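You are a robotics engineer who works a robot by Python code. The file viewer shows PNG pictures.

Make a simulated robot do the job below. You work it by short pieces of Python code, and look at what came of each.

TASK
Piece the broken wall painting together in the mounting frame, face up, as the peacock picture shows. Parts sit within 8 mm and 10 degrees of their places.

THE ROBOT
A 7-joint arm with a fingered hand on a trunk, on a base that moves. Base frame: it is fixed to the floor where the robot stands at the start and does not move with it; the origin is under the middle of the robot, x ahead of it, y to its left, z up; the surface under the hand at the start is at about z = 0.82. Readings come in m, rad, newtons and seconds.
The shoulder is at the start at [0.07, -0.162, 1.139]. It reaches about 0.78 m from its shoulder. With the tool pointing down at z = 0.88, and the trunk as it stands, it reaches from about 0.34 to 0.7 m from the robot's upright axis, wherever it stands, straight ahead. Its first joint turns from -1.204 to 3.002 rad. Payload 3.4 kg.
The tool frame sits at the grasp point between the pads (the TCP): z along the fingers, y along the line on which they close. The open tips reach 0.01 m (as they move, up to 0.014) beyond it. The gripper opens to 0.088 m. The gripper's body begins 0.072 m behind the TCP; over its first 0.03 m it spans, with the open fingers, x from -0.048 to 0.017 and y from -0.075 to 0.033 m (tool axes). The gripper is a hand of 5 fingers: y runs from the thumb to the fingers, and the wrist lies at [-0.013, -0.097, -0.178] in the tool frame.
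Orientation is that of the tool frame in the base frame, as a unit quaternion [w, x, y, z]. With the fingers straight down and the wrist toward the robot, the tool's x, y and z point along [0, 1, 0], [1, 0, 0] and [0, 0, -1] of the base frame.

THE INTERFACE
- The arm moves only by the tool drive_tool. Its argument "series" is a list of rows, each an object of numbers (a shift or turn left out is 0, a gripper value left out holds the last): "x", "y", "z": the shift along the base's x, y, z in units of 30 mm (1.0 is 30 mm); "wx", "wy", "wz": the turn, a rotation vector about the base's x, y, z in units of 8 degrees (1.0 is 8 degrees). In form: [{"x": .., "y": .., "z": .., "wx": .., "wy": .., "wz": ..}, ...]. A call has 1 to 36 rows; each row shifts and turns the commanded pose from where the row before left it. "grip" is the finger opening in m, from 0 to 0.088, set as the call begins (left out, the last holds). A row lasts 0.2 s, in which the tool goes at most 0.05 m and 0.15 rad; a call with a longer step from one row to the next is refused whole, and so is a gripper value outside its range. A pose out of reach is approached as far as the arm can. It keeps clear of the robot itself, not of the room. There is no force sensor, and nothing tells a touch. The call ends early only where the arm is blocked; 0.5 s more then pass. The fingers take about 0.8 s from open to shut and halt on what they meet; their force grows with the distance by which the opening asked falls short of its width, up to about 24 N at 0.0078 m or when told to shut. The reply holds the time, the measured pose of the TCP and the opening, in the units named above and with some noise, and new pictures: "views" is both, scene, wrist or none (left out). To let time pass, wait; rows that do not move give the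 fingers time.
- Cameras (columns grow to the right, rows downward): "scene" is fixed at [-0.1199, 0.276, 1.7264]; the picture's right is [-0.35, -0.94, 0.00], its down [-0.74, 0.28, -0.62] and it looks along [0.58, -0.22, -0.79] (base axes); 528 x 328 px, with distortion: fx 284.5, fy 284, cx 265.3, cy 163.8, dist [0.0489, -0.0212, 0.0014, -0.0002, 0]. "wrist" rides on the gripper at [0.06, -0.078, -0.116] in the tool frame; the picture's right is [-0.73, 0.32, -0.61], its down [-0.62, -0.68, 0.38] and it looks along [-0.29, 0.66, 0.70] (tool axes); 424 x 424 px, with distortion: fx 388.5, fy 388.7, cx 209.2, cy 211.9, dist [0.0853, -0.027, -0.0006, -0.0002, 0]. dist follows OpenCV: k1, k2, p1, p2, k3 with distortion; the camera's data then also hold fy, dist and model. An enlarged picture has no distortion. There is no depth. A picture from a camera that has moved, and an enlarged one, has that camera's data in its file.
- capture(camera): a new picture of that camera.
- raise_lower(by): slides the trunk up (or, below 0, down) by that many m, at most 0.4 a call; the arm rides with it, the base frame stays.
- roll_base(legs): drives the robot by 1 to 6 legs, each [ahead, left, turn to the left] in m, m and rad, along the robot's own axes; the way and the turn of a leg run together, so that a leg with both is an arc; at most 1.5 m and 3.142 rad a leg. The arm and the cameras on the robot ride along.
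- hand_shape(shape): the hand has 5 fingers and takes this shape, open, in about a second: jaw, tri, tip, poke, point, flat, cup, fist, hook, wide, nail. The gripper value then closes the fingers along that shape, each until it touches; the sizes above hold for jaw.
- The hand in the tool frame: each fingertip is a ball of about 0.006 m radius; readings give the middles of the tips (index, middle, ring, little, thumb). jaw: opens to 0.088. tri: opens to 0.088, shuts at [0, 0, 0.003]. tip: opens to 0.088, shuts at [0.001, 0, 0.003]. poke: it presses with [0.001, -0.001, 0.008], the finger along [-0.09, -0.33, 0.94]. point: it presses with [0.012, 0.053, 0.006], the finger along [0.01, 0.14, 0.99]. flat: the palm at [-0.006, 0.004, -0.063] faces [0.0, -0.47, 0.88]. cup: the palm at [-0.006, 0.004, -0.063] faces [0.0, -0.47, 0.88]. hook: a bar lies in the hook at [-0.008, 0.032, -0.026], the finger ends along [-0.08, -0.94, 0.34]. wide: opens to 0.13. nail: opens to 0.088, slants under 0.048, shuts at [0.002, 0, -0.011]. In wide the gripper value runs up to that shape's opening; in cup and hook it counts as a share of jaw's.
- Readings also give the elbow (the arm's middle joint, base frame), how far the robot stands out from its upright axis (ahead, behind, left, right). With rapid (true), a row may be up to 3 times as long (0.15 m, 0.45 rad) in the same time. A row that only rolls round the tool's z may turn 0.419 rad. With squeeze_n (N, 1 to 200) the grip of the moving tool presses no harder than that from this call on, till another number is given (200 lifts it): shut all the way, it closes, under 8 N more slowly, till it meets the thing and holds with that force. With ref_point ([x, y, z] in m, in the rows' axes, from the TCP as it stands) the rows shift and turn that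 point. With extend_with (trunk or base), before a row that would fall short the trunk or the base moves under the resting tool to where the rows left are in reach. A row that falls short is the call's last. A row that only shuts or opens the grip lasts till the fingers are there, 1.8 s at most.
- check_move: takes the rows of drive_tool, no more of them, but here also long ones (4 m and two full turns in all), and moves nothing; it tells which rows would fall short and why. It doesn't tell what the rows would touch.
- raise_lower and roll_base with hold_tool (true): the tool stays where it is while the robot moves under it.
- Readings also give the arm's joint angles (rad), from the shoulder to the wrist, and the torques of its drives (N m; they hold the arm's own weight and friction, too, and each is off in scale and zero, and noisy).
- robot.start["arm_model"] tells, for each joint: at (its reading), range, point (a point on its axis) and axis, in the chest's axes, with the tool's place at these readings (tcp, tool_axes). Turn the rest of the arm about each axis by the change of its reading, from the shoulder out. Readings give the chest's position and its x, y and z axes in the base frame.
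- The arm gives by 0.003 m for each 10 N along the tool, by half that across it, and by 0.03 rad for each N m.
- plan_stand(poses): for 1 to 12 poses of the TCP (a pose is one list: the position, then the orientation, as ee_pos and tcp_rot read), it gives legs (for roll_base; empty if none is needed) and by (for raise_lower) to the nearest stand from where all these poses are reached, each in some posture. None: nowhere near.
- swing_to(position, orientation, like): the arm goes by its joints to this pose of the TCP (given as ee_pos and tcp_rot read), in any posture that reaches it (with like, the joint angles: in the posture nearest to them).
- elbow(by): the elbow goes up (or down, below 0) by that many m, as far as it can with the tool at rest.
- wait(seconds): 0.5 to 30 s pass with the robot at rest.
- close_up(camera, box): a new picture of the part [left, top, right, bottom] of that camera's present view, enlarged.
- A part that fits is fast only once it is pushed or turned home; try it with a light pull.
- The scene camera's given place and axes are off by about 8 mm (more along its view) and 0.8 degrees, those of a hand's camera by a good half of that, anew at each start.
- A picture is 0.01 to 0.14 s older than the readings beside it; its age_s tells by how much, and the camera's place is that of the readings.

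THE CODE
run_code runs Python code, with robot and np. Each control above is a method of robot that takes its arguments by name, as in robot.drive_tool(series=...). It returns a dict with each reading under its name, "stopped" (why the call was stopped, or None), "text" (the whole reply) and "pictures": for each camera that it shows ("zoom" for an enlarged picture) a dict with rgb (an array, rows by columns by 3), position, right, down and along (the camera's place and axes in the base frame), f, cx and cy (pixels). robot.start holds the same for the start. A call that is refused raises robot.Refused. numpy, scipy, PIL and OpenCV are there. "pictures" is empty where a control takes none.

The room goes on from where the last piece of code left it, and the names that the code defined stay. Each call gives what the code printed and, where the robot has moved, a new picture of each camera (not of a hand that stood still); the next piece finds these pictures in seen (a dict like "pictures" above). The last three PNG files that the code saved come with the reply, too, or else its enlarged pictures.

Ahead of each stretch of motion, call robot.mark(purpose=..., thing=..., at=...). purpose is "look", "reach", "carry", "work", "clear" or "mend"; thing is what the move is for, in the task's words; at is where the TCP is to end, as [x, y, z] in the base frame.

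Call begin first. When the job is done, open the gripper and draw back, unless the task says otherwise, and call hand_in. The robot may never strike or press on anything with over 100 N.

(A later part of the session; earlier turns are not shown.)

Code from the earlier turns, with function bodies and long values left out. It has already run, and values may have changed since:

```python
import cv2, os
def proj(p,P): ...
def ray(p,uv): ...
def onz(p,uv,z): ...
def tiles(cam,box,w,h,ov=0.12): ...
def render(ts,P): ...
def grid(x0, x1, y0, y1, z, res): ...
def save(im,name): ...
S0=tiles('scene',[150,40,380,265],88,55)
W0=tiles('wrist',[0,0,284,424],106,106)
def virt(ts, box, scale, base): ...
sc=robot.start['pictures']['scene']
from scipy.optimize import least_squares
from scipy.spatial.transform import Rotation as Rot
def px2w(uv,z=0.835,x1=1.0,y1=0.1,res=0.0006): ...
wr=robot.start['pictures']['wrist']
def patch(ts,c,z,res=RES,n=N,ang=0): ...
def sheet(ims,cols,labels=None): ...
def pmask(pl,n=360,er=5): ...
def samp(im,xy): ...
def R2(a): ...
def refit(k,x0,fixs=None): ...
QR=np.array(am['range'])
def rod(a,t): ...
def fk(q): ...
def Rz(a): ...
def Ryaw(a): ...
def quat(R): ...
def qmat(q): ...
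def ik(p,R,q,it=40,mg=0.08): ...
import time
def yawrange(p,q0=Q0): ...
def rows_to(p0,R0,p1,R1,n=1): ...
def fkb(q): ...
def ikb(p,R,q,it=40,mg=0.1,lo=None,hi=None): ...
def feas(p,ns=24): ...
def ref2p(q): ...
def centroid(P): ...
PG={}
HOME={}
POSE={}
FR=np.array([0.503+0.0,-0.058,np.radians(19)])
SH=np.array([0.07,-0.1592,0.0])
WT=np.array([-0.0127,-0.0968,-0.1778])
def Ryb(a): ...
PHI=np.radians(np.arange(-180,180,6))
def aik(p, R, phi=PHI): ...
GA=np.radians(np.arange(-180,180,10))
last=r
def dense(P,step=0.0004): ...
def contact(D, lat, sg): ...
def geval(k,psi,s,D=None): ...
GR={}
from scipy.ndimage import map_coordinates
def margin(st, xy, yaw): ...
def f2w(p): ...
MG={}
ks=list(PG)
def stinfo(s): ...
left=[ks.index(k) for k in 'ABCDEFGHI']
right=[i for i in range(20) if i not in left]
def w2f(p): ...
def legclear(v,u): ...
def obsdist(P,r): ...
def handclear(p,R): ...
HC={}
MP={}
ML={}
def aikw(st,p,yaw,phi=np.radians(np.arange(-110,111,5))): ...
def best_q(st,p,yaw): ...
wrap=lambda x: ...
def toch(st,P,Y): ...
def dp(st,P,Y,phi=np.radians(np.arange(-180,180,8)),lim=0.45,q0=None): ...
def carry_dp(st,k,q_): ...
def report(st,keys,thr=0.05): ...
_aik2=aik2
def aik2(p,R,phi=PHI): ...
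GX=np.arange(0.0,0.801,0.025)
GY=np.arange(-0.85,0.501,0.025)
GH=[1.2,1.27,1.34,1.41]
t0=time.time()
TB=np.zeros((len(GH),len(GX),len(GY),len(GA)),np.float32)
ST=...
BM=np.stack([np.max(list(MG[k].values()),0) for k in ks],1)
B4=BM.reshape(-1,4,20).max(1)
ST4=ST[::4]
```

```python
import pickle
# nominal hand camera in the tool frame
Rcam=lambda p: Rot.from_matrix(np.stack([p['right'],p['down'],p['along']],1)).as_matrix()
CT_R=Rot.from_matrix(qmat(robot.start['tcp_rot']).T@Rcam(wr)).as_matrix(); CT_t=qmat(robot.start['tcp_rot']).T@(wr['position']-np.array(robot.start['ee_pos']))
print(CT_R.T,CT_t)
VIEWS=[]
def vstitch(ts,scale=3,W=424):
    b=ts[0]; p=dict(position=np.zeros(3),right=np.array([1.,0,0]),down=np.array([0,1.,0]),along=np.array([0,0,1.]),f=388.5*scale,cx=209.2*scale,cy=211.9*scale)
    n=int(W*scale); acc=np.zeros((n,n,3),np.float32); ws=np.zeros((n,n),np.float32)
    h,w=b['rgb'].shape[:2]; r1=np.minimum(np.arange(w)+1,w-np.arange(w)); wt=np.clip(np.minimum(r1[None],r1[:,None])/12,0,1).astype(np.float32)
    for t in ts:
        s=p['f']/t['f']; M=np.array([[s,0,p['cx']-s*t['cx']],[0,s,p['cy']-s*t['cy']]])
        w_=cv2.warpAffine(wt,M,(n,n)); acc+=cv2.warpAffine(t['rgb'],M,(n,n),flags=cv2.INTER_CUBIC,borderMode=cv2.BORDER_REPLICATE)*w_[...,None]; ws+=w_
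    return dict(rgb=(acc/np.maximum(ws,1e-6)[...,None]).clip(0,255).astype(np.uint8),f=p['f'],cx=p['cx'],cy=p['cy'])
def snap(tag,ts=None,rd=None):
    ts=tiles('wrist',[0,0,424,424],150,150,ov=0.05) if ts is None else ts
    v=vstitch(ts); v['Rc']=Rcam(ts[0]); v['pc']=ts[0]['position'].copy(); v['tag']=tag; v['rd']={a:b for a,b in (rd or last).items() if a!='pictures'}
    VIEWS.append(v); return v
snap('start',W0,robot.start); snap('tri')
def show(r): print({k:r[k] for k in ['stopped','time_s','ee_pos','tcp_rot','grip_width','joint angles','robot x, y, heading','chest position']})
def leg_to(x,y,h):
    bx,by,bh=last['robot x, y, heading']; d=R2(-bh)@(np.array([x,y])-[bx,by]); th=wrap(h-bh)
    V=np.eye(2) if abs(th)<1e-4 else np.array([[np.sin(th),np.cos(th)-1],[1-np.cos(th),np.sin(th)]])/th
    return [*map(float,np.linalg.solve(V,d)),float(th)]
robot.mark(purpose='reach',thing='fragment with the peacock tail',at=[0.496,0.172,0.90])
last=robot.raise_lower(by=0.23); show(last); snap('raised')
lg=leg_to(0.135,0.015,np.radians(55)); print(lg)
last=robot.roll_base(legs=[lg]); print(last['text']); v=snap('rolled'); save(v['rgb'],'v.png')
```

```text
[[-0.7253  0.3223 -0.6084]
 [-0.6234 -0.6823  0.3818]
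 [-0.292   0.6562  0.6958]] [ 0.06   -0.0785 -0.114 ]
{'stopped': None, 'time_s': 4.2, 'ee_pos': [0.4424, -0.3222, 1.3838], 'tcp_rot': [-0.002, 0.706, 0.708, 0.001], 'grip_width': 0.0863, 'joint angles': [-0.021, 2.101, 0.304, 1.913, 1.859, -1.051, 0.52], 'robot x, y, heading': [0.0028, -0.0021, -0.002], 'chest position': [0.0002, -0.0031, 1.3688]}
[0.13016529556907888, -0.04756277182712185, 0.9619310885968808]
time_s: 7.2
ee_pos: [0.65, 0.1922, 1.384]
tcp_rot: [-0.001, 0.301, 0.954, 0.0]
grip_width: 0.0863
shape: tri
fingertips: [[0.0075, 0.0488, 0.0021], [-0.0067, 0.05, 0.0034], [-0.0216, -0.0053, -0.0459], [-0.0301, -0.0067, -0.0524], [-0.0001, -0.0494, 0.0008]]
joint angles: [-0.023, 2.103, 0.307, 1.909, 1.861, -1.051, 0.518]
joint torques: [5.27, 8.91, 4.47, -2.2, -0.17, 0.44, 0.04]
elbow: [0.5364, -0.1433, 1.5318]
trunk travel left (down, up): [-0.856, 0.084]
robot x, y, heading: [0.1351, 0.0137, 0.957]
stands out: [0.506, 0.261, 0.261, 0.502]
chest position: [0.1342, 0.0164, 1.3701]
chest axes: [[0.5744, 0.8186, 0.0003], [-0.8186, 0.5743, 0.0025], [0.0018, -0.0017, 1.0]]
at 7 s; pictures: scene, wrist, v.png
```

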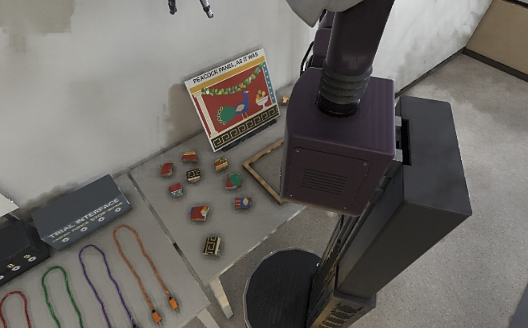

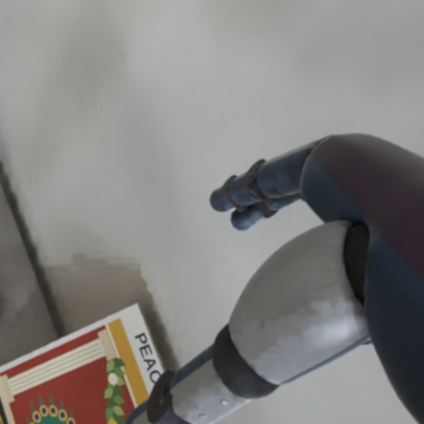

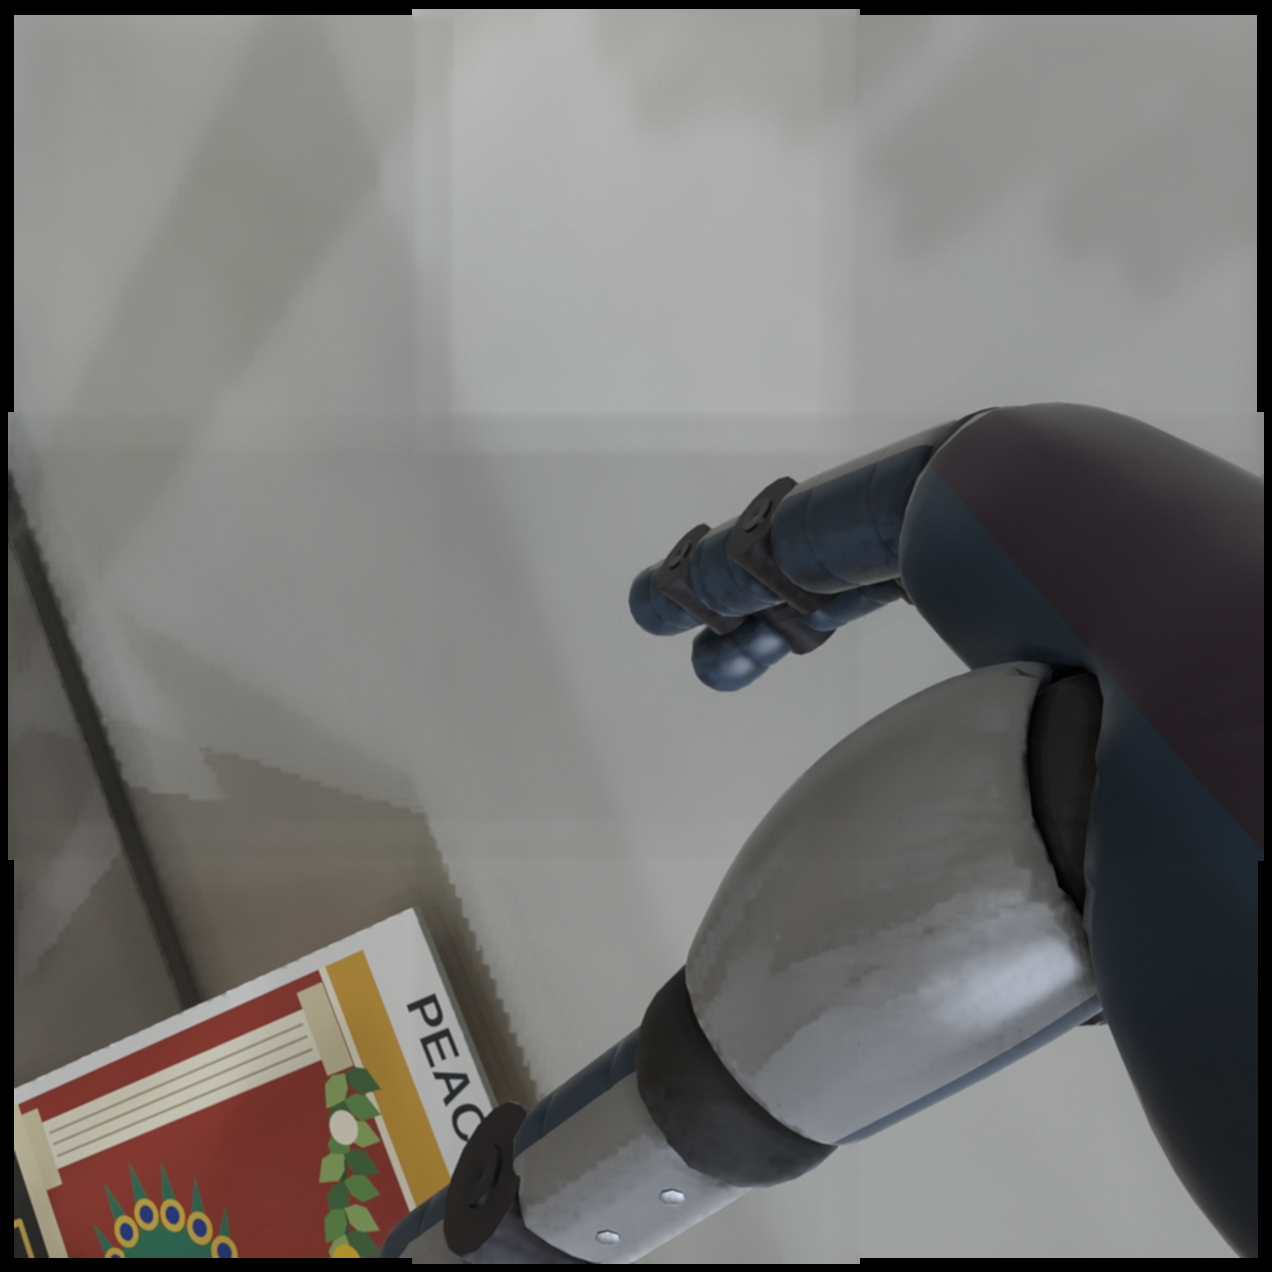

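```python
for v in VIEWS:
    R=qmat(v['rd']['tcp_rot']); print(v['tag'],R.T@(v['pc']-v['rd']['ee_pos']),np.degrees(Rot.from_matrix((R.T@v['Rc'])@CT_R.T).as_rotvec()))
def stand(): 
    c=last['chest position']; a=np.array(last['chest axes']); return [c[0],c[1],np.arctan2(a[0][1],a[0][0]),c[2]]
def fkw(q):
    st=stand(); p,R,ps,_=fk(np.array(q)); Rb=Rz(st[2]); o=np.array([st[0],st[1],st[3]]); return Rb@p+o,Rb@R,ps@Rb.T+o
def gpose(k,g,pose):
    a=pose[2]+g['psi']; return pose[:2]+R2(a)@[g['mid'],g['s']],a
g=GR['F'][180]; xy,a=gpose('F',g,POSE['F']); print(g,xy,np.degrees(a))
q,m,el=aik2(*toch(stand(),[np.r_[xy,0.91]],[a])); 
for i in np.argsort(-m[0])[:8]: print(q[0,i].round(2),m[0,i].round(2),el[0,i].round(2))
qt=q[0,m[0].argmax()]; q0=np.array(last['joint angles'])
for s in np.linspace(0,1,11):
    p,R,ps=fkw(q0+(qt-q0)*s); print(p.round(3),R[:,2].round(2),np.round(handclear(p,R),3),ps[3].round(2))
```

```text
start [ 0.06   -0.0785 -0.114 ] [ 0. -0.  0.]
tri [ 0.0599 -0.0786 -0.114 ] [0.0002 0.0691 0.0021]
raised [ 0.0579 -0.0787 -0.115 ] [-0.0943 -0.138   0.1065]
rolled [ 0.0588 -0.0782 -0.1158] [-0.0402  0.1511 -0.0877]
{'psi': np.float64(2.9321531433504737), 's': np.float64(-1.734723475976807e-18), 'mid': np.float64(-0.0025087905677682702), 'w': np.float64(0.0534132339166903), 'ang': array([ 3.6681, -6.0614,  2.5309]), 'worst': np.float64(8.001790993537922), 'dd': np.float64(-0.0002993001383687216), 'cost': np.float64(7.939839396378599)} [0.4949 0.1692] 68.88894357046046
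[ 0.4   1.16 -1.4   2.08 -0.08 -0.76  1.36] 0.44 [ 0.13 -0.43 -0.13]
[ 0.21  1.14 -1.16  2.08 -0.02 -0.76  1.22] 0.44 [ 0.11 -0.43 -0.15]
[-0.09  1.04 -0.77  2.08  0.09 -0.76  0.94] 0.44 [ 0.08 -0.42 -0.17]
[ 0.04  1.1  -0.94  2.08  0.04 -0.76  1.08] 0.44 [ 0.09 -0.42 -0.16]
[ 0.82  1.15 -1.9   2.08 -0.19 -0.79  1.63] 0.44 [ 0.17 -0.43 -0.11]
[ 0.61  1.17 -1.65  2.08 -0.14 -0.77  1.49] 0.44 [ 0.15 -0.43 -0.12]
[ 0.99  1.11 -2.13  2.08 -0.24 -0.81  1.76] 0.44 [ 0.19 -0.43 -0.1 ]
[-0.19  0.98 -0.62  2.08  0.15 -0.78  0.8 ] 0.44 [ 0.06 -0.41 -0.19]
[0.648 0.196 1.387] [ 0. -0. -1.] [0.109 0.281] [ 0.54 -0.14  1.53]
[0.698 0.155 1.333] [ 0.   -0.02 -1.  ] [0.073 0.217] [ 0.54 -0.16  1.5 ]
[0.728 0.12  1.271] [-0.   -0.05 -1.  ] [0.054 0.151] [ 0.55 -0.18  1.47]
[0.74  0.096 1.205] [-0.01 -0.08 -1.  ] [0.051 0.088] [ 0.56 -0.19  1.44]
[0.735 0.086 1.14 ] [-0.02 -0.1  -0.99] [0.058 0.043] [ 0.56 -0.19  1.4 ]
[0.716 0.089 1.079] [-0.01 -0.12 -0.99] [0.075 0.034] [ 0.57 -0.18  1.37]
[0.685 0.102 1.026] [-0.   -0.12 -0.99] [0.1   0.035] [ 0.58 -0.17  1.34]
[0.646 0.122 0.983] [ 0.01 -0.11 -0.99] [0.132 0.046] [ 0.58 -0.15  1.31]
[0.599 0.144 0.95 ] [ 0.02 -0.08 -1.  ] [0.171 0.069] [ 0.59 -0.12  1.29]
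[0.548 0.161 0.926] [ 0.02 -0.04 -1.  ] [0.216 0.104] [ 0.59 -0.1   1.28]
[0.496 0.169 0.911] [ 0. -0. -1.] [0.261 0.15 ] [ 0.59 -0.07  1.27]
at 7 s; pictures: none, as the robot has not moved
```

```python
for tgt in ([0.47,0.165,1.02],[0.46,0.16,1.0],[0.48,0.168,1.06]):
    q,m,el=aik2(*toch(stand(),[tgt],[a])); out=[]
    for i in np.nonzero(m[0]>0.1)[0]:
        c=[handclear(*fkw(q0+(q[0,i]-q0)*s)[:2]) for s in np.linspace(0,1,12)]
        out.append((np.min(c,0).round(3),q[0,i].round(2),m[0,i].round(2)))
    print(tgt)
    for o in out[::2]: print(*o)
```

```text
[0.47, 0.165, 1.02]
[0.46, 0.16, 1.0]
[0.48, 0.168, 1.06]
at 7 s; pictures: none, as the robot has not moved
```

```python
for tgt in ([0.495,0.169,0.96],[0.495,0.169,0.92]):
    q,m,el=aik2(*toch(stand(),[tgt],[a])); out=[]
    for i in np.nonzero(m[0]>0.1)[0]:
        c=[handclear(*fkw(q0+(q[0,i]-q0)*s)[:2]) for s in np.linspace(0,1,12)]
        out.append((np.min(c,0).round(3),q[0,i].round(2),m[0,i].round(2)))
    print(tgt)
    for o in out: print(*o)
def cur():
    return np.array(last['ee_pos']),qmat(last['tcp_rot'])
p,R=cur()
rows=rows_to(p,R,[0.52,0.19,1.15],Ryaw(a))+rows_to(np.array([0.52,0.19,1.15]),Ryaw(a),[0.495,0.169,0.92],Ryaw(a))
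print(robot.check_move(series=rows)['would fall short'])
```

```text
[0.495, 0.169, 0.96]
[0.064 0.058] [ 1.25  1.18 -2.3   2.25 -0.14 -0.86  1.71] 0.26
[0.063 0.058] [ 1.05  1.23 -2.05  2.25 -0.08 -0.85  1.58] 0.26
[0.064 0.06 ] [ 0.79  1.26 -1.75  2.25 -0.03 -0.84  1.44] 0.26
[0.065 0.062] [ 0.5   1.26 -1.42  2.25  0.03 -0.84  1.31] 0.26
[0.068 0.065] [ 0.24  1.23 -1.11  2.25  0.09 -0.85  1.18] 0.26
[0.071 0.069] [ 0.04  1.19 -0.86  2.25  0.15 -0.86  1.04] 0.26
[0.074 0.073] [-0.11  1.12 -0.67  2.25  0.2  -0.88  0.92] 0.26
[0.077 0.077] [-0.22  1.05 -0.52  2.25  0.25 -0.9   0.79] 0.26
[0.08  0.081] [-0.29  0.97 -0.4   2.25  0.29 -0.92  0.67] 0.26
[0.083 0.085] [-0.34  0.89 -0.3   2.25  0.33 -0.95  0.55] 0.26
[0.085 0.089] [-0.37  0.81 -0.21  2.25  0.36 -0.99  0.44] 0.26
[0.086 0.092] [-0.39  0.72 -0.14  2.25  0.39 -1.03  0.33] 0.26
[0.088 0.095] [-0.41  0.63 -0.08  2.25  0.41 -1.06  0.22] 0.26
[0.089 0.097] [-0.41  0.55 -0.01  2.25  0.43 -1.11  0.12] 0.26
[0.09  0.099] [-0.41  0.46  0.04  2.25  0.44 -1.15  0.02] 0.26
[0.09 0.1 ] [-0.4   0.37  0.1   2.25  0.45 -1.19 -0.08] 0.22
[0.091 0.102] [-0.39  0.29  0.15  2.25  0.45 -1.23 -0.18] 0.18
[0.091 0.102] [-0.37  0.2   0.21  2.25  0.45 -1.28 -0.27] 0.14
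[0.495, 0.169, 0.92]
[0.054 0.038] [ 1.18  1.08 -2.35  2.11 -0.27 -0.84  1.87] 0.22
[0.053 0.038] [ 1.03  1.13 -2.15  2.11 -0.22 -0.82  1.75] 0.4
[0.053 0.038] [ 0.85  1.17 -1.92  2.11 -0.17 -0.8   1.62] 0.4
[0.053 0.039] [ 0.64  1.19 -1.66  2.11 -0.12 -0.79  1.48] 0.4
[0.054 0.041] [ 0.42  1.18 -1.4   2.11 -0.06 -0.78  1.34] 0.4
[0.056 0.044] [ 0.21  1.16 -1.14  2.11 -0.   -0.78  1.21] 0.4
[0.059 0.047] [ 0.04  1.11 -0.93  2.11  0.06 -0.78  1.07] 0.4
[0.061 0.051] [-0.09  1.06 -0.74  2.11  0.12 -0.79  0.93] 0.4
[0.064 0.055] [-0.19  0.99 -0.6   2.11  0.17 -0.8   0.8 ] 0.4
[0.067 0.059] [-0.27  0.92 -0.47  2.11  0.22 -0.82  0.67] 0.4
[0.07  0.063] [-0.32  0.84 -0.37  2.11  0.27 -0.84  0.54] 0.4
[0.072 0.066] [-0.36  0.76 -0.28  2.11  0.31 -0.87  0.41] 0.4
[0.075 0.07 ] [-0.39  0.68 -0.2   2.11  0.34 -0.9   0.3 ] 0.4
[0.076 0.073] [-0.4   0.6  -0.13  2.11  0.37 -0.94  0.18] 0.4
[0.077 0.075] [-0.41  0.51 -0.06  2.11  0.4  -0.97  0.07] 0.4
[0.079 0.077] [-0.42  0.43  0.01  2.11  0.42 -1.01 -0.03] 0.4
[0.079 0.079] [-0.41  0.35  0.07  2.11  0.43 -1.05 -0.14] 0.36
[0.08 0.08] [-0.4   0.26  0.13  2.11  0.44 -1.09 -0.24] 0.32
[0.081 0.081] [-0.39  0.18  0.19  2.11  0.44 -1.13 -0.34] 0.28
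[0.081 0.081] [-0.37  0.1   0.25  2.11  0.44 -1.17 -0.43] 0.24
[0.081 0.081] [-0.35  0.02  0.31  2.11  0.44 -1.22 -0.53] 0.2
[0.081 0.08 ] [-0.32 -0.06  0.37  2.11  0.43 -1.26 -0.62] 0.16
row 1, 2 (row 1: joint 4 at its end (1 is at the shoulder); short by 0.023 m and 0.017 rad; another posture of the arm reaches the last pose; with extend_with the robot looks for a place from which the rows are in reach)
at 7 s; pictures: scene, wrist
```

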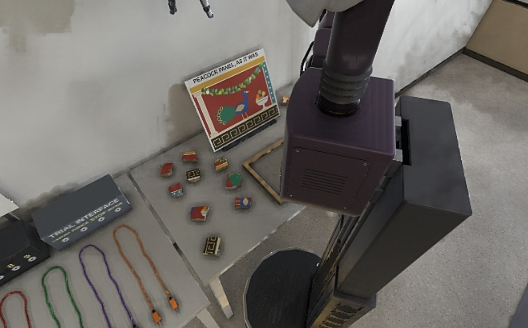

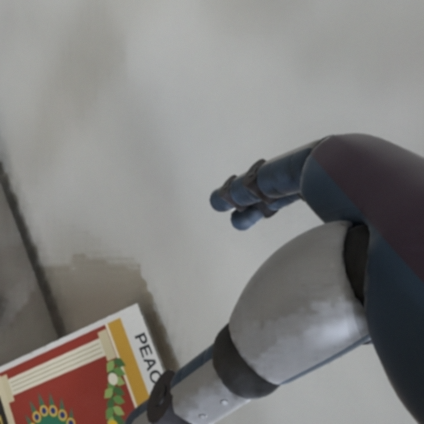

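```python
robot.mark(purpose='reach',thing='fragment with the peacock tail',at=[0.495,0.169,0.96])
last=robot.swing_to(position=[0.495,0.169,0.96],orientation=quat(Ryaw(a)),like=[-0.39,0.72,-0.14,2.25,0.39,-1.03,0.33]); print(last['text'])
v=snap('F_high'); save(v['rgb'],'v.png'); R=qmat(last['tcp_rot']); print(R.T@(v['pc']-last['ee_pos']))
```

```text
time_s: 10.4
ee_pos: [0.4962, 0.1684, 0.9605]
tcp_rot: [0.0, 0.185, 0.983, 0.001]
grip_width: 0.0863
shape: tri
fingertips: [[0.0075, 0.0488, 0.0021], [-0.0067, 0.05, 0.0034], [-0.0216, -0.0053, -0.0459], [-0.0301, -0.0067, -0.0524], [-0.0001, -0.0494, 0.0008]]
joint angles: [-0.386, 0.719, -0.148, 2.253, 0.38, -1.035, 0.335]
joint torques: [1.97, 4.92, 2.15, 3.42, -0.18, 0.29, 0.0]
elbow: [0.436, -0.1864, 1.1382]
trunk travel left (down, up): [-0.856, 0.084]
robot x, y, heading: [0.1351, 0.0137, 0.957]
stands out: [0.398, 0.261, 0.261, 0.439]
chest position: [0.1341, 0.0144, 1.3688]
chest axes: [[0.5745, 0.8185, 0.0004], [-0.8185, 0.5745, 0.0018], [0.0012, -0.0014, 1.0]]
[ 0.0594 -0.0793 -0.1132]
at 10 s; pictures: scene, wrist, v.png
```

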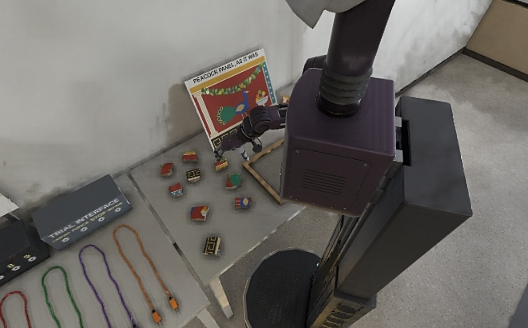

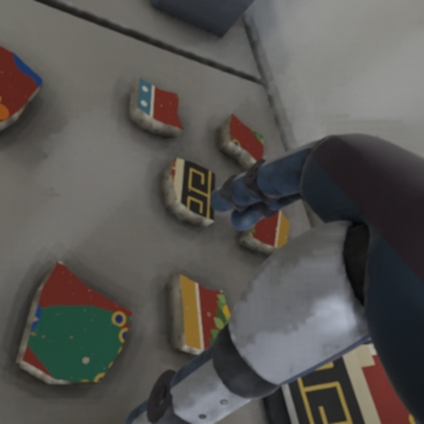

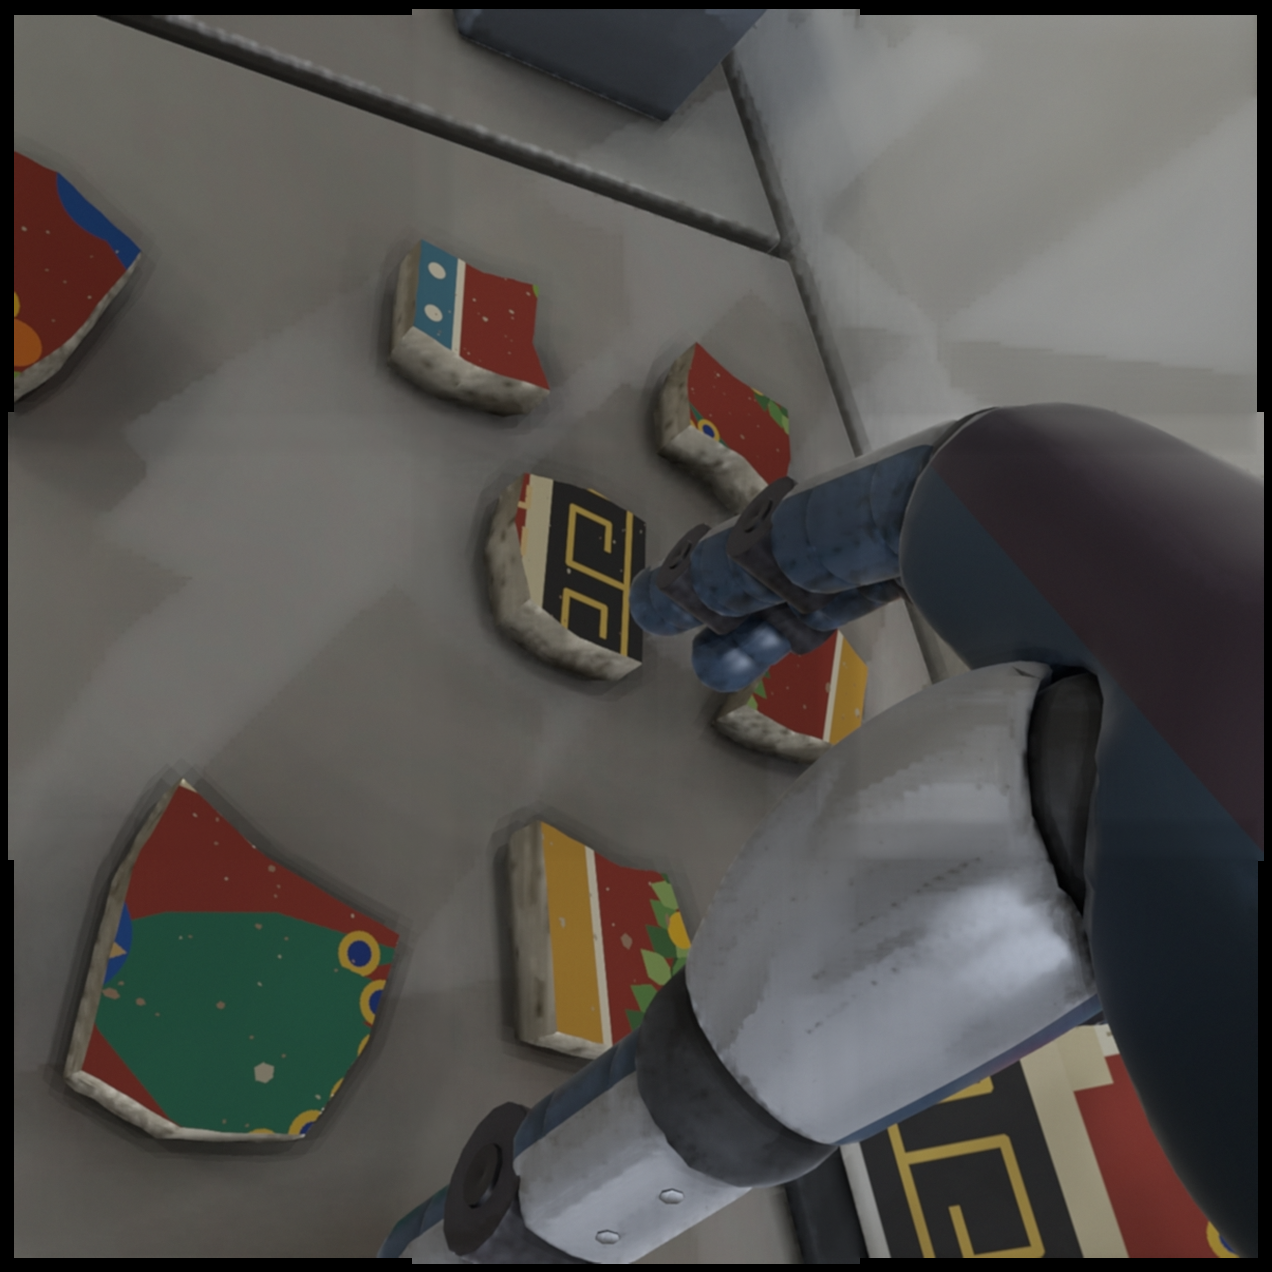

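```python
TN=320; TRES=0.00025
def loc2px(P): P=np.asarray(P); return np.stack([TN/2-P[...,1]/TRES,TN/2-P[...,0]/TRES],-1)
def px2loc(q): q=np.asarray(q,float); return np.stack([(TN/2-q[...,1])*TRES,(TN/2-q[...,0])*TRES],-1)
TEX={k:patch(S0,POSE[k],0.845,TRES,TN,POSE[k][2]) for k in PG}
TBLUR={k:2.0 for k in PG}
POSE0={k:v.copy() for k,v in POSE.items()}
HE=np.zeros(6)   # correction of the hand camera in its own frame
def cam(v,he=None,n=None):
    he=HE if he is None else he
    R=v['Rc']@Rot.from_rotvec(he[3:]).as_matrix(); p=v['pc']+v['Rc']@he[:3]
    n=v.get('n') if n is None else n
    if n is not None:
        dR=Rot.from_rotvec(n[3:]).as_matrix(); c=np.array(v['rd']['ee_pos']); R=dR@R; p=c+dR@(p-c)+n[:3]
    return R,p
def cproj(v,C,P):
    d=(P-C[1])@C[0]; return np.stack([v['cx']+v['f']*d[...,0]/d[...,2],v['cy']+v['f']*d[...,1]/d[...,2]],-1)
def cray(v,C,uv,z):
    uv=np.asarray(uv,float); d=np.stack([(uv[...,0]-v['cx'])/v['f'],(uv[...,1]-v['cy'])/v['f'],np.ones(uv.shape[:-1])],-1)@C[0].T
    return C[1]+d*((z-C[1][2])/d[...,2])[...,None]
CP=np.array([[.02,.02],[.02,-.02],[-.02,-.02],[-.02,.02]]); CPX=loc2px(CP)
def l2w(pose,P,z): P=np.asarray(P); return np.concatenate([pose[:2]+P@R2(pose[2]).T,np.full(P.shape[:-1]+(1,),z)],-1)
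def getH(a,b): return cv2.findHomography(np.asarray(a,float),np.asarray(b,float),0)[0]
def apH(H,q): q=np.c_[q,np.ones(len(q))]@H.T; return q[:,:2]/q[:,2:]
def rect(v,H,pad=0):
    Hp=H@np.array([[1,0,-pad],[0,1,-pad],[0,0,1.]]); return cv2.warpPerspective(v['rgb'],Hp,(TN+2*pad,TN+2*pad),flags=cv2.INTER_LINEAR|cv2.WARP_INVERSE_MAP)
def handmask(v):
    # capsules round the fingers and a fixed polygon for the palm and thumb
    if 'hm' in v: return v['hm']
    m=np.zeros(v['rgb'].shape[:2],np.uint8); m[v['rgb'].sum(2)==0]=1
    cv2.fillPoly(m,[np.array([(1272,470),(1080,395),(985,400),(895,520),(900,610),(965,665),(800,760),(700,900),(680,1000),(760,1195),(1110,1030),(1230,1272),(1272,1272)])],1)
    ft=np.array(v['rd']['fingertips']); Rt=CT_R@Rot.from_rotvec(HE[3:]).as_matrix(); C=(Rt,CT_t0+CT_R@HE[:3])
    for i,base,rr in ((0,(940,490),(40,70)),(1,(940,560),(40,60)),(4,(760,1040),(55,125))):
        t=cproj(v,C,ft[i]); 
        for s in np.linspace(0,1,25): cv2.circle(m,tuple(np.round(t+(np.array(base)-t)*s).astype(int).tolist()),int(rr[0]+(rr[1]-rr[0])*s),1,-1)
    v['hm']=m; return m
CT_t0=np.array([0.06,-0.0785,-0.1145])
def lg_(im,s): return cv2.GaussianBlur(np.sqrt(im.astype(np.float32)+6),(0,0),s)
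def align(v,k,uv0,search=40,rots=(0,),dbg=None,er=5,prior=3.0):
    H=getH(CPX,uv0); m=pmask(loc2px(PG[k]),TN,er); hm=handmask(v)
    def vis(H,pad=0): return cv2.warpPerspective(1-hm,H@np.array([[1,0,-pad],[0,1,-pad],[0,0,1.]]),(TN+2*pad,TN+2*pad),flags=cv2.INTER_NEAREST|cv2.WARP_INVERSE_MAP)
    if (vis(H)*m).sum()<0.3*m.sum(): return None
    if search:
        best=None; T=cv2.resize(lg_(TEX[k],2),None,fx=.5,fy=.5,interpolation=cv2.INTER_AREA)
        for a in rots:
            Ha=H@np.vstack([np.c_[R2(np.radians(a)),TN/2-R2(np.radians(a))@[TN/2,TN/2]],[0,0,1]])
            I=cv2.resize(lg_(rect(v,Ha,search),2),None,fx=.5,fy=.5,interpolation=cv2.INTER_AREA); mm=cv2.resize((pmask(loc2px(PG[k]),TN,2)*vis(Ha)).astype(np.float32),None,fx=.5,fy=.5,interpolation=cv2.INTER_NEAREST)
            ctr=lambda X:X-0.8*X.mean(2,keepdims=True)*0
            s=cv2.matchTemplate(I,T,cv2.TM_CCORR_NORMED,mask=mm); s[~np.isfinite(s)]=-1; _,mx,_,l=cv2.minMaxLoc(s)
            if best is None or mx>best[0]: best=(mx,Ha@np.array([[1,0,2*l[0]-search],[0,1,2*l[1]-search],[0,0,1.]]))
        H=best[1]
    ys,xs=np.nonzero(m[::2,::2]); ys*=2; xs*=2; X=np.stack([xs,ys],1).astype(float)
    B=np.zeros((len(X),2,8))
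    for j in range(8):
        d=np.zeros(8); d[j]=1; B[:,:,j]=apH(getH(CPX,CPX+d.reshape(4,2)),X)-X
    Gs=np.zeros((8,4)); c=CPX-TN/2; Gs[0::2,0]=1; Gs[1::2,1]=1; Gs[0::2,2]=-c[:,1]; Gs[1::2,2]=c[:,0]; Gs[0::2,3]=c[:,0]; Gs[1::2,3]=c[:,1]
    Pn=np.eye(8)-Gs[:,:3]@np.linalg.pinv(Gs[:,:3]); tot=np.zeros(8); xn=(X-TN/2)/100
    for sg,its in ((4,5),(2.2,5),(1.3,6)):
        T=lg_(TEX[k],sg); Tv=T[ys,xs]; w=None
        for it in range(its):
            I=lg_(rect(v,H),np.hypot(sg,TBLUR[k]*0.7)); ok=cv2.erode(vis(H),np.ones((7,7),np.uint8))[ys,xs]>0
            if ok.sum()<300: return None
            Iv=I[ys,xs]; gy,gx=np.gradient(I,axis=(0,1)); Jg=gx[ys,xs][...,None]*B[:,None,0]+gy[ys,xs][...,None]*B[:,None,1]
            Jp=np.zeros((len(X),3,8)); 
            for ch in range(3): Jp[:,ch,ch]=Tv[:,ch]; Jp[:,ch,3+ch]=1
            Jp[:,:,6]=Tv*xn[:,:1]; Jp[:,:,7]=Tv*xn[:,1:]
            if w is None: w=ok.astype(float)
            for _ in range(2):
                A=Jp.reshape(-1,8); W=np.repeat(w,3); pr=np.diag([300,300,300,30,30,30,300,300.])*.1
                gp=np.linalg.solve(A.T@(A*W[:,None])+pr,A.T@(W*Iv.ravel())+pr@[1,1,1,0,0,0,0,0]); r=Iv-(Jp@gp); rn=np.linalg.norm(r,axis=1)
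                sc_=max(0.5,3*np.median(rn[ok])); w=ok/(1+(rn/sc_)**2)**1.5
            A=np.concatenate([Jg,-Jp],2).reshape(-1,16); W=np.repeat(w,3); Hs=A.T@(A*W[:,None]); gr=A.T@(W*r.ravel()); Hs[8:,8:]+=pr
            s2=max(0.15,np.sqrt((w*rn**2).sum()/w.sum()/3))**2*40
            Hp=Hs/s2; gq=gr/s2; Hp[:8,:8]+=Pn/prior**2+np.eye(8)*1e-3; gq[:8]+=Pn@tot/prior**2
            d=-np.linalg.solve(Hp,gq)[:8]; tot+=d; H=H@getH(CPX,CPX+d.reshape(4,2))
            if abs(d).max()<0.02: break
    Hs=Hs/s2; Hs[:8,:8]+=np.eye(8)*1e-4; Cv=np.linalg.inv(Hs)[:8,:8]+np.eye(8)*0.25**2
    o=dict(k=k,H=H,Hi=np.linalg.inv(H),uv=apH(H,CPX),L=np.linalg.cholesky(np.linalg.inv(Cv)).T,res=float(np.sqrt(np.mean(np.minimum(rn[ok],3)**2))),vis=ok.mean(),sd=np.sqrt(np.diag(Cv)).max(),ver=TEXV.get(k,0))
    if dbg is not None:
        im=rect(v,H); cv2.polylines(im,[np.round(loc2px(PG[k])*8).astype(np.int32)],True,(0,255,255),1,cv2.LINE_AA,3); cv2.putText(im,f"{k} {o['res']:.2f} {o['sd']:.1f}",(4,20),0,.6,(255,255,0),2); dbg.append(im)
    return o
TEXV={}
ZT=0.838
dbg=[]
for v in VIEWS:
    v['obs']={}
    if v['tag'] in('tri','rolled'): continue
    for k in PG:
        P=l2w(POSE[k],CP,0.845 if v['tag']=='F_high' else 0.85); C=cam(v)
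        if ((P-C[1])@C[0][:,2]).min()<0.05: continue
        o=align(v,k,cproj(v,C,P),search=80,dbg=dbg)
        if o: v['obs'][k]=o
    print(v['tag'],{k:(round(o['res'],2),round(o['sd'],1)) for k,o in v['obs'].items()})
save(cv2.resize(sheet(dbg,8),None,fx=.7,fy=.7,interpolation=cv2.INTER_AREA),'d.png')
```

```text
start {'K': (0.77, np.float64(0.6)), 'Q': (0.51, np.float64(0.6)), 'J': (0.23, np.float64(4.3)), 'S': (1.02, np.float64(1.5)), 'L': (0.5, np.float64(0.6)), 'R': (0.42, np.float64(0.8)), 'T': (0.74, np.float64(0.6)), 'P': (0.78, np.float64(0.4)), 'M': (1.01, np.float64(0.8)), 'N': (1.1, np.float64(1.1)), 'O': (1.17, np.float64(0.8))}
raised {'K': (0.87, np.float64(0.7)), 'J': (0.89, np.float64(1.0)), 'L': (0.54, np.float64(0.7)), 'R': (0.44, np.float64(0.9)), 'T': (0.85, np.float64(0.7)), 'P': (0.89, np.float64(0.5)), 'M': (1.91, np.float64(3.5)), 'N': (1.28, np.float64(1.3)), 'O': (1.32, np.float64(0.9))}
F_high {'D': (0.51, np.float64(1.1)), 'B': (0.55, np.float64(2.9)), 'A': (0.41, np.float64(0.9)), 'E': (0.53, np.float64(1.1)), 'F': (0.4, np.float64(0.4)), 'G': (1.29, np.float64(6.7)), 'C': (1.0, np.float64(0.7))}
at 10 s; pictures: d.png
```

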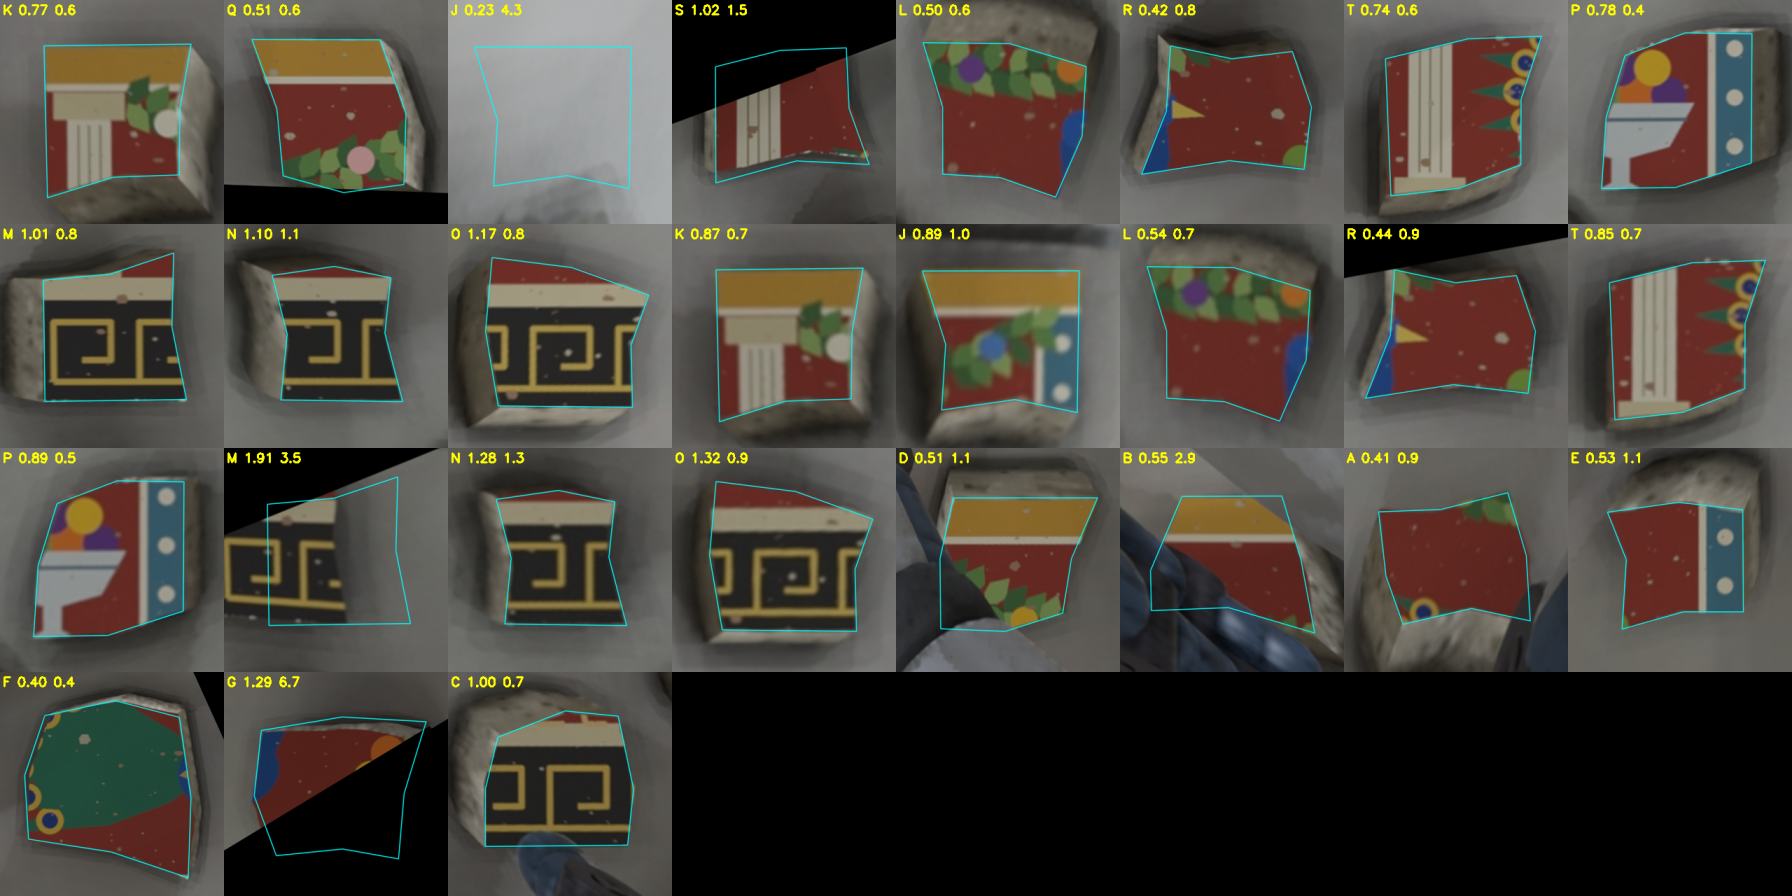

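```python
VW={v['tag']:v for v in VIEWS}
for t,k in (('start','J'),('start','S'),('raised','M'),('F_high','G')): VW[t]['obs'].pop(k)
def fitcirc(v,c,r0,a0,a1):
    g=cv2.GaussianBlur(v['rgb'].astype(np.float32),(0,0),1).sum(2); pts=[]
    for a in np.radians(np.arange(a0,a1,4)):
        rr=np.arange(r0-10,r0+10,.25); pr=map_coordinates(g,[c[1]+rr*np.sin(a),c[0]+rr*np.cos(a)],order=1); i=np.argmax(abs(np.gradient(pr))); pts.append([c[0]+rr[i]*np.cos(a),c[1]+rr[i]*np.sin(a)])
    pts=np.array(pts); s=least_squares(lambda x:np.linalg.norm(pts-x[:2],axis=1)-x[2],[*c,r0],loss='soft_l1',f_scale=.5); return s.x,np.std(s.fun)
v=VW['rolled']; TIPS=[]
for i,c in ((0,(662,602)),(1,(725,658))):
    x,sd=fitcirc(v,c,33,85,230); ft=np.array(v['rd']['fingertips'][i]); print(x,sd,cproj(v,(CT_R,CT_t0),ft),v['f']*.006/np.linalg.norm(ft-CT_t0)); TIPS.append((ft,x))
def scene_corr(x):
    p=dict(sc); Rn=Rcam(sc)@Rot.from_rotvec(x[3:]).as_matrix(); return Rn,sc['position']+Rcam(sc)@x[:3]
def cp_scene(k,SCx,zt):
    d=(l2w(POSE0[k],CP,0.845)-sc['position'])@Rcam(sc); Rn,pn=scene_corr(SCx); d=d@Rn.T; return pn+d*((zt-pn[2])/d[:,2])[:,None]
def calib(views,sn=(0.0005,0.001),usetips=True,verbose=True):
    def f(x):
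        he,SCx,zt=x[:6],x[6:12],x[12]; r=[he[:3]/.003,he[3:]/.007,SCx[:3]/.007,SCx[3:]/.01,[(zt-.836)/.01]]
        for i,v in enumerate(views):
            n=x[13+6*i:19+6*i]; C=cam(v,he,n); r+=[n[:3]/sn[0],n[3:]/sn[1]]
            for k,o in v['obs'].items():
                if k in v.get('moved',()): continue
                e=o['L']@(apH(o['Hi'],cproj(v,C,cp_scene(k,SCx,zt)))-CPX).ravel(); r.append(e/np.sqrt(1+(e@e)/32)**.5)
        if usetips:
            C=(CT_R@Rot.from_rotvec(he[3:]).as_matrix(),CT_t0+CT_R@he[:3])
            for ft,c in TIPS: r.append((cproj(views[0],C,ft)-c[:2])/6)
        return np.concatenate(r)
    x0=np.zeros(13+6*len(views)); x0[12]=.84
    s=least_squares(f,x0,x_scale=.001); Cv=np.linalg.inv(s.jac.T@s.jac); sd=np.sqrt(np.diag(Cv))
    if verbose:
        print('cost',s.cost,len(s.fun)); print('he',s.x[:6]*1e3,'sd',sd[:6]*1e3); print('sc',s.x[6:12]*1e3,'sd',sd[6:12]*1e3); print('zt',s.x[12],sd[12])
        for i,v in enumerate(views): print(v['tag'],(s.x[13+6*i:19+6*i]*1e3).round(2))
    return s.x
vs=[VW[t] for t in ('start','raised','F_high')]
x=calib(vs); x2=calib(vs,usetips=False)
```

```text
[664.9125 599.3405  36.5002] 0.23983505152852666 [680.4915 573.5139] 38.75615387231145
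[727.3285 655.3244  36.3955] 0.43996388933461783 [740.8884 628.9686] 37.453307989004024
cost 127.9596020560618 219
he [ 1.3618 -3.4378 -2.8276  3.1464  2.5755  7.4757] sd [0.5996 0.551  1.191  1.3149 1.019  1.356 ]
sc [-5.8735 -0.8836 -1.0697 -6.9482  1.9105 -7.5524] sd [1.0923 0.8586 1.166  0.4413 1.2147 1.4101]
zt 0.8385549672492688 0.0015540610508758437
start [ 0.25 -0.99  0.35 -0.74 -0.55 -0.98]
raised [-0.18  1.08 -0.08  0.76  1.1   1.33]
F_high [-0.07 -0.12 -0.28  0.58 -0.16 -0.45]
cost 126.78720407345658 215
he [-1.1056 -1.9642 -0.4778  3.0413  2.614   7.5117] sd [1.8042 1.8193 1.9793 2.9035 1.9595 3.2767]
sc [-5.8251  1.5234  2.0312 -6.9358  2.0053 -7.4867] sd [1.7275 1.9324 2.411  0.4411 2.8913 3.6866]
zt 0.8350483037128664 0.00279204809199133
start [ 0.23 -1.05  0.36 -0.76 -0.58 -0.99]
raised [-0.17  1.04 -0.15  0.72  1.11  1.31]
F_high [-0.08 -0.02 -0.2   0.63 -0.14 -0.43]
at 10 s; pictures: none, as the robot has not moved
```

```python
HE=x[:6].copy(); SCX=x[6:12].copy(); ZT=x[12]
def pose_from_scene(k):
    P=cp_scene(k,SCX,ZT)[:,:2]; c=P.mean(0); M=(P-c).T@CP; return np.r_[c,np.arctan2(M[1,0]-M[0,1],M[0,0]+M[1,1])]
for k in PG: POSE[k]=pose_from_scene(k)
CMD=np.array([0.495,0.169,0.96,a])   # x,y,z,yaw as commanded
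def path_rows(way,vmax=0.04,wmax=0.14,acc=0.012,vend=0.003,smooth=3,v0=0.006):
    W=np.array(way,float)
    for _ in range(smooth):
        if len(W)<3: break
        N_=[W[0]]
        for i in range(len(W)-1):
            if i>0: N_.append(W[i]*.75+W[i+1]*.25)
            if i<len(W)-2: N_.append(W[i]*.25+W[i+1]*.75)
        W=np.array(N_+[W[-1]])
    d=np.diff(W,axis=0); L=np.maximum(np.linalg.norm(d[:,:3],axis=1),abs(d[:,3])*vmax/wmax); S=np.r_[0,np.cumsum(L)]; T=S[-1]
    if T<1e-6: return np.array([W[0],W[-1]])
    n=1
    while True:
        i=np.arange(n); vv=np.minimum(vmax,np.minimum(v0+acc*i,vend+acc*0.7*i[::-1]))
        if vv.sum()>=T: break
        n+=1
    s=np.r_[0,np.cumsum(vv)]*T/vv.sum()
    return np.stack([np.interp(s,S,W[:,j]) for j in range(4)],1)
def torows(P):
    return [dict(x=float(d[0]/.03),y=float(d[1]/.03),z=float(d[2]/.03),wz=float(np.degrees(d[3])/8)) for d in np.diff(P,axis=0)]
def yawof(R): return np.arctan2(R[1,1],R[0,1])
def drive(P,**kw):
    global last,CMD
    assert len(P)<=37,len(P)
    last=robot.drive_tool(series=torows(P),**kw); CMD=P[-1].copy()
    R=qmat(last['tcp_rot'])
    print('t',last['time_s'],'rows',len(P)-1,'stop',last['stopped'],'ee-cmd mm',((np.array(last['ee_pos'])-CMD[:3])*1e3).round(1),'dyaw %.2f'%np.degrees(wrap(yawof(R)-CMD[3])),'tilt',np.degrees(R[:2,2]).round(2),'grip',last['grip_width'],'q',last['joint angles'],'h',last['chest position'][2])
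    return last
xy,a=gpose('F',g,POSE['F']); print(POSE['F'],POSE0['F'])
tgt=np.r_[xy,ZT+0.032,a]
robot.mark(purpose='reach',thing='fragment with the peacock tail',at=tgt[:3].tolist())
drive(path_rows([CMD,tgt]),grip=0.071); print(last['fingertips'])
v=snap('F_hover'); save(v['rgb'],'v.png'); R=qmat(last['tcp_rot']); print(R.T@(v['pc']-last['ee_pos']))
```

```text
[ 0.4928  0.1767 -1.7234] [ 0.4959  0.1716 -1.7298]
t 12.1 rows 7 stop None ee-cmd mm [-0.1 -0.1  0.2] dyaw -0.10 tilt [-0.11  0.02] grip 0.0696 q [-0.346, 0.6, -0.264, 1.932, 0.298, -0.775, 0.241] h 1.3688
[[0.0066, 0.0413, 0.003], [-0.0074, 0.0413, 0.0028], [-0.0209, -0.0057, -0.047], [-0.0314, -0.0067, -0.0509], [-0.0002, -0.0423, 0.0023]]
[ 0.0584 -0.0791 -0.113 ]
at 12 s; pictures: scene, wrist, v.png
```

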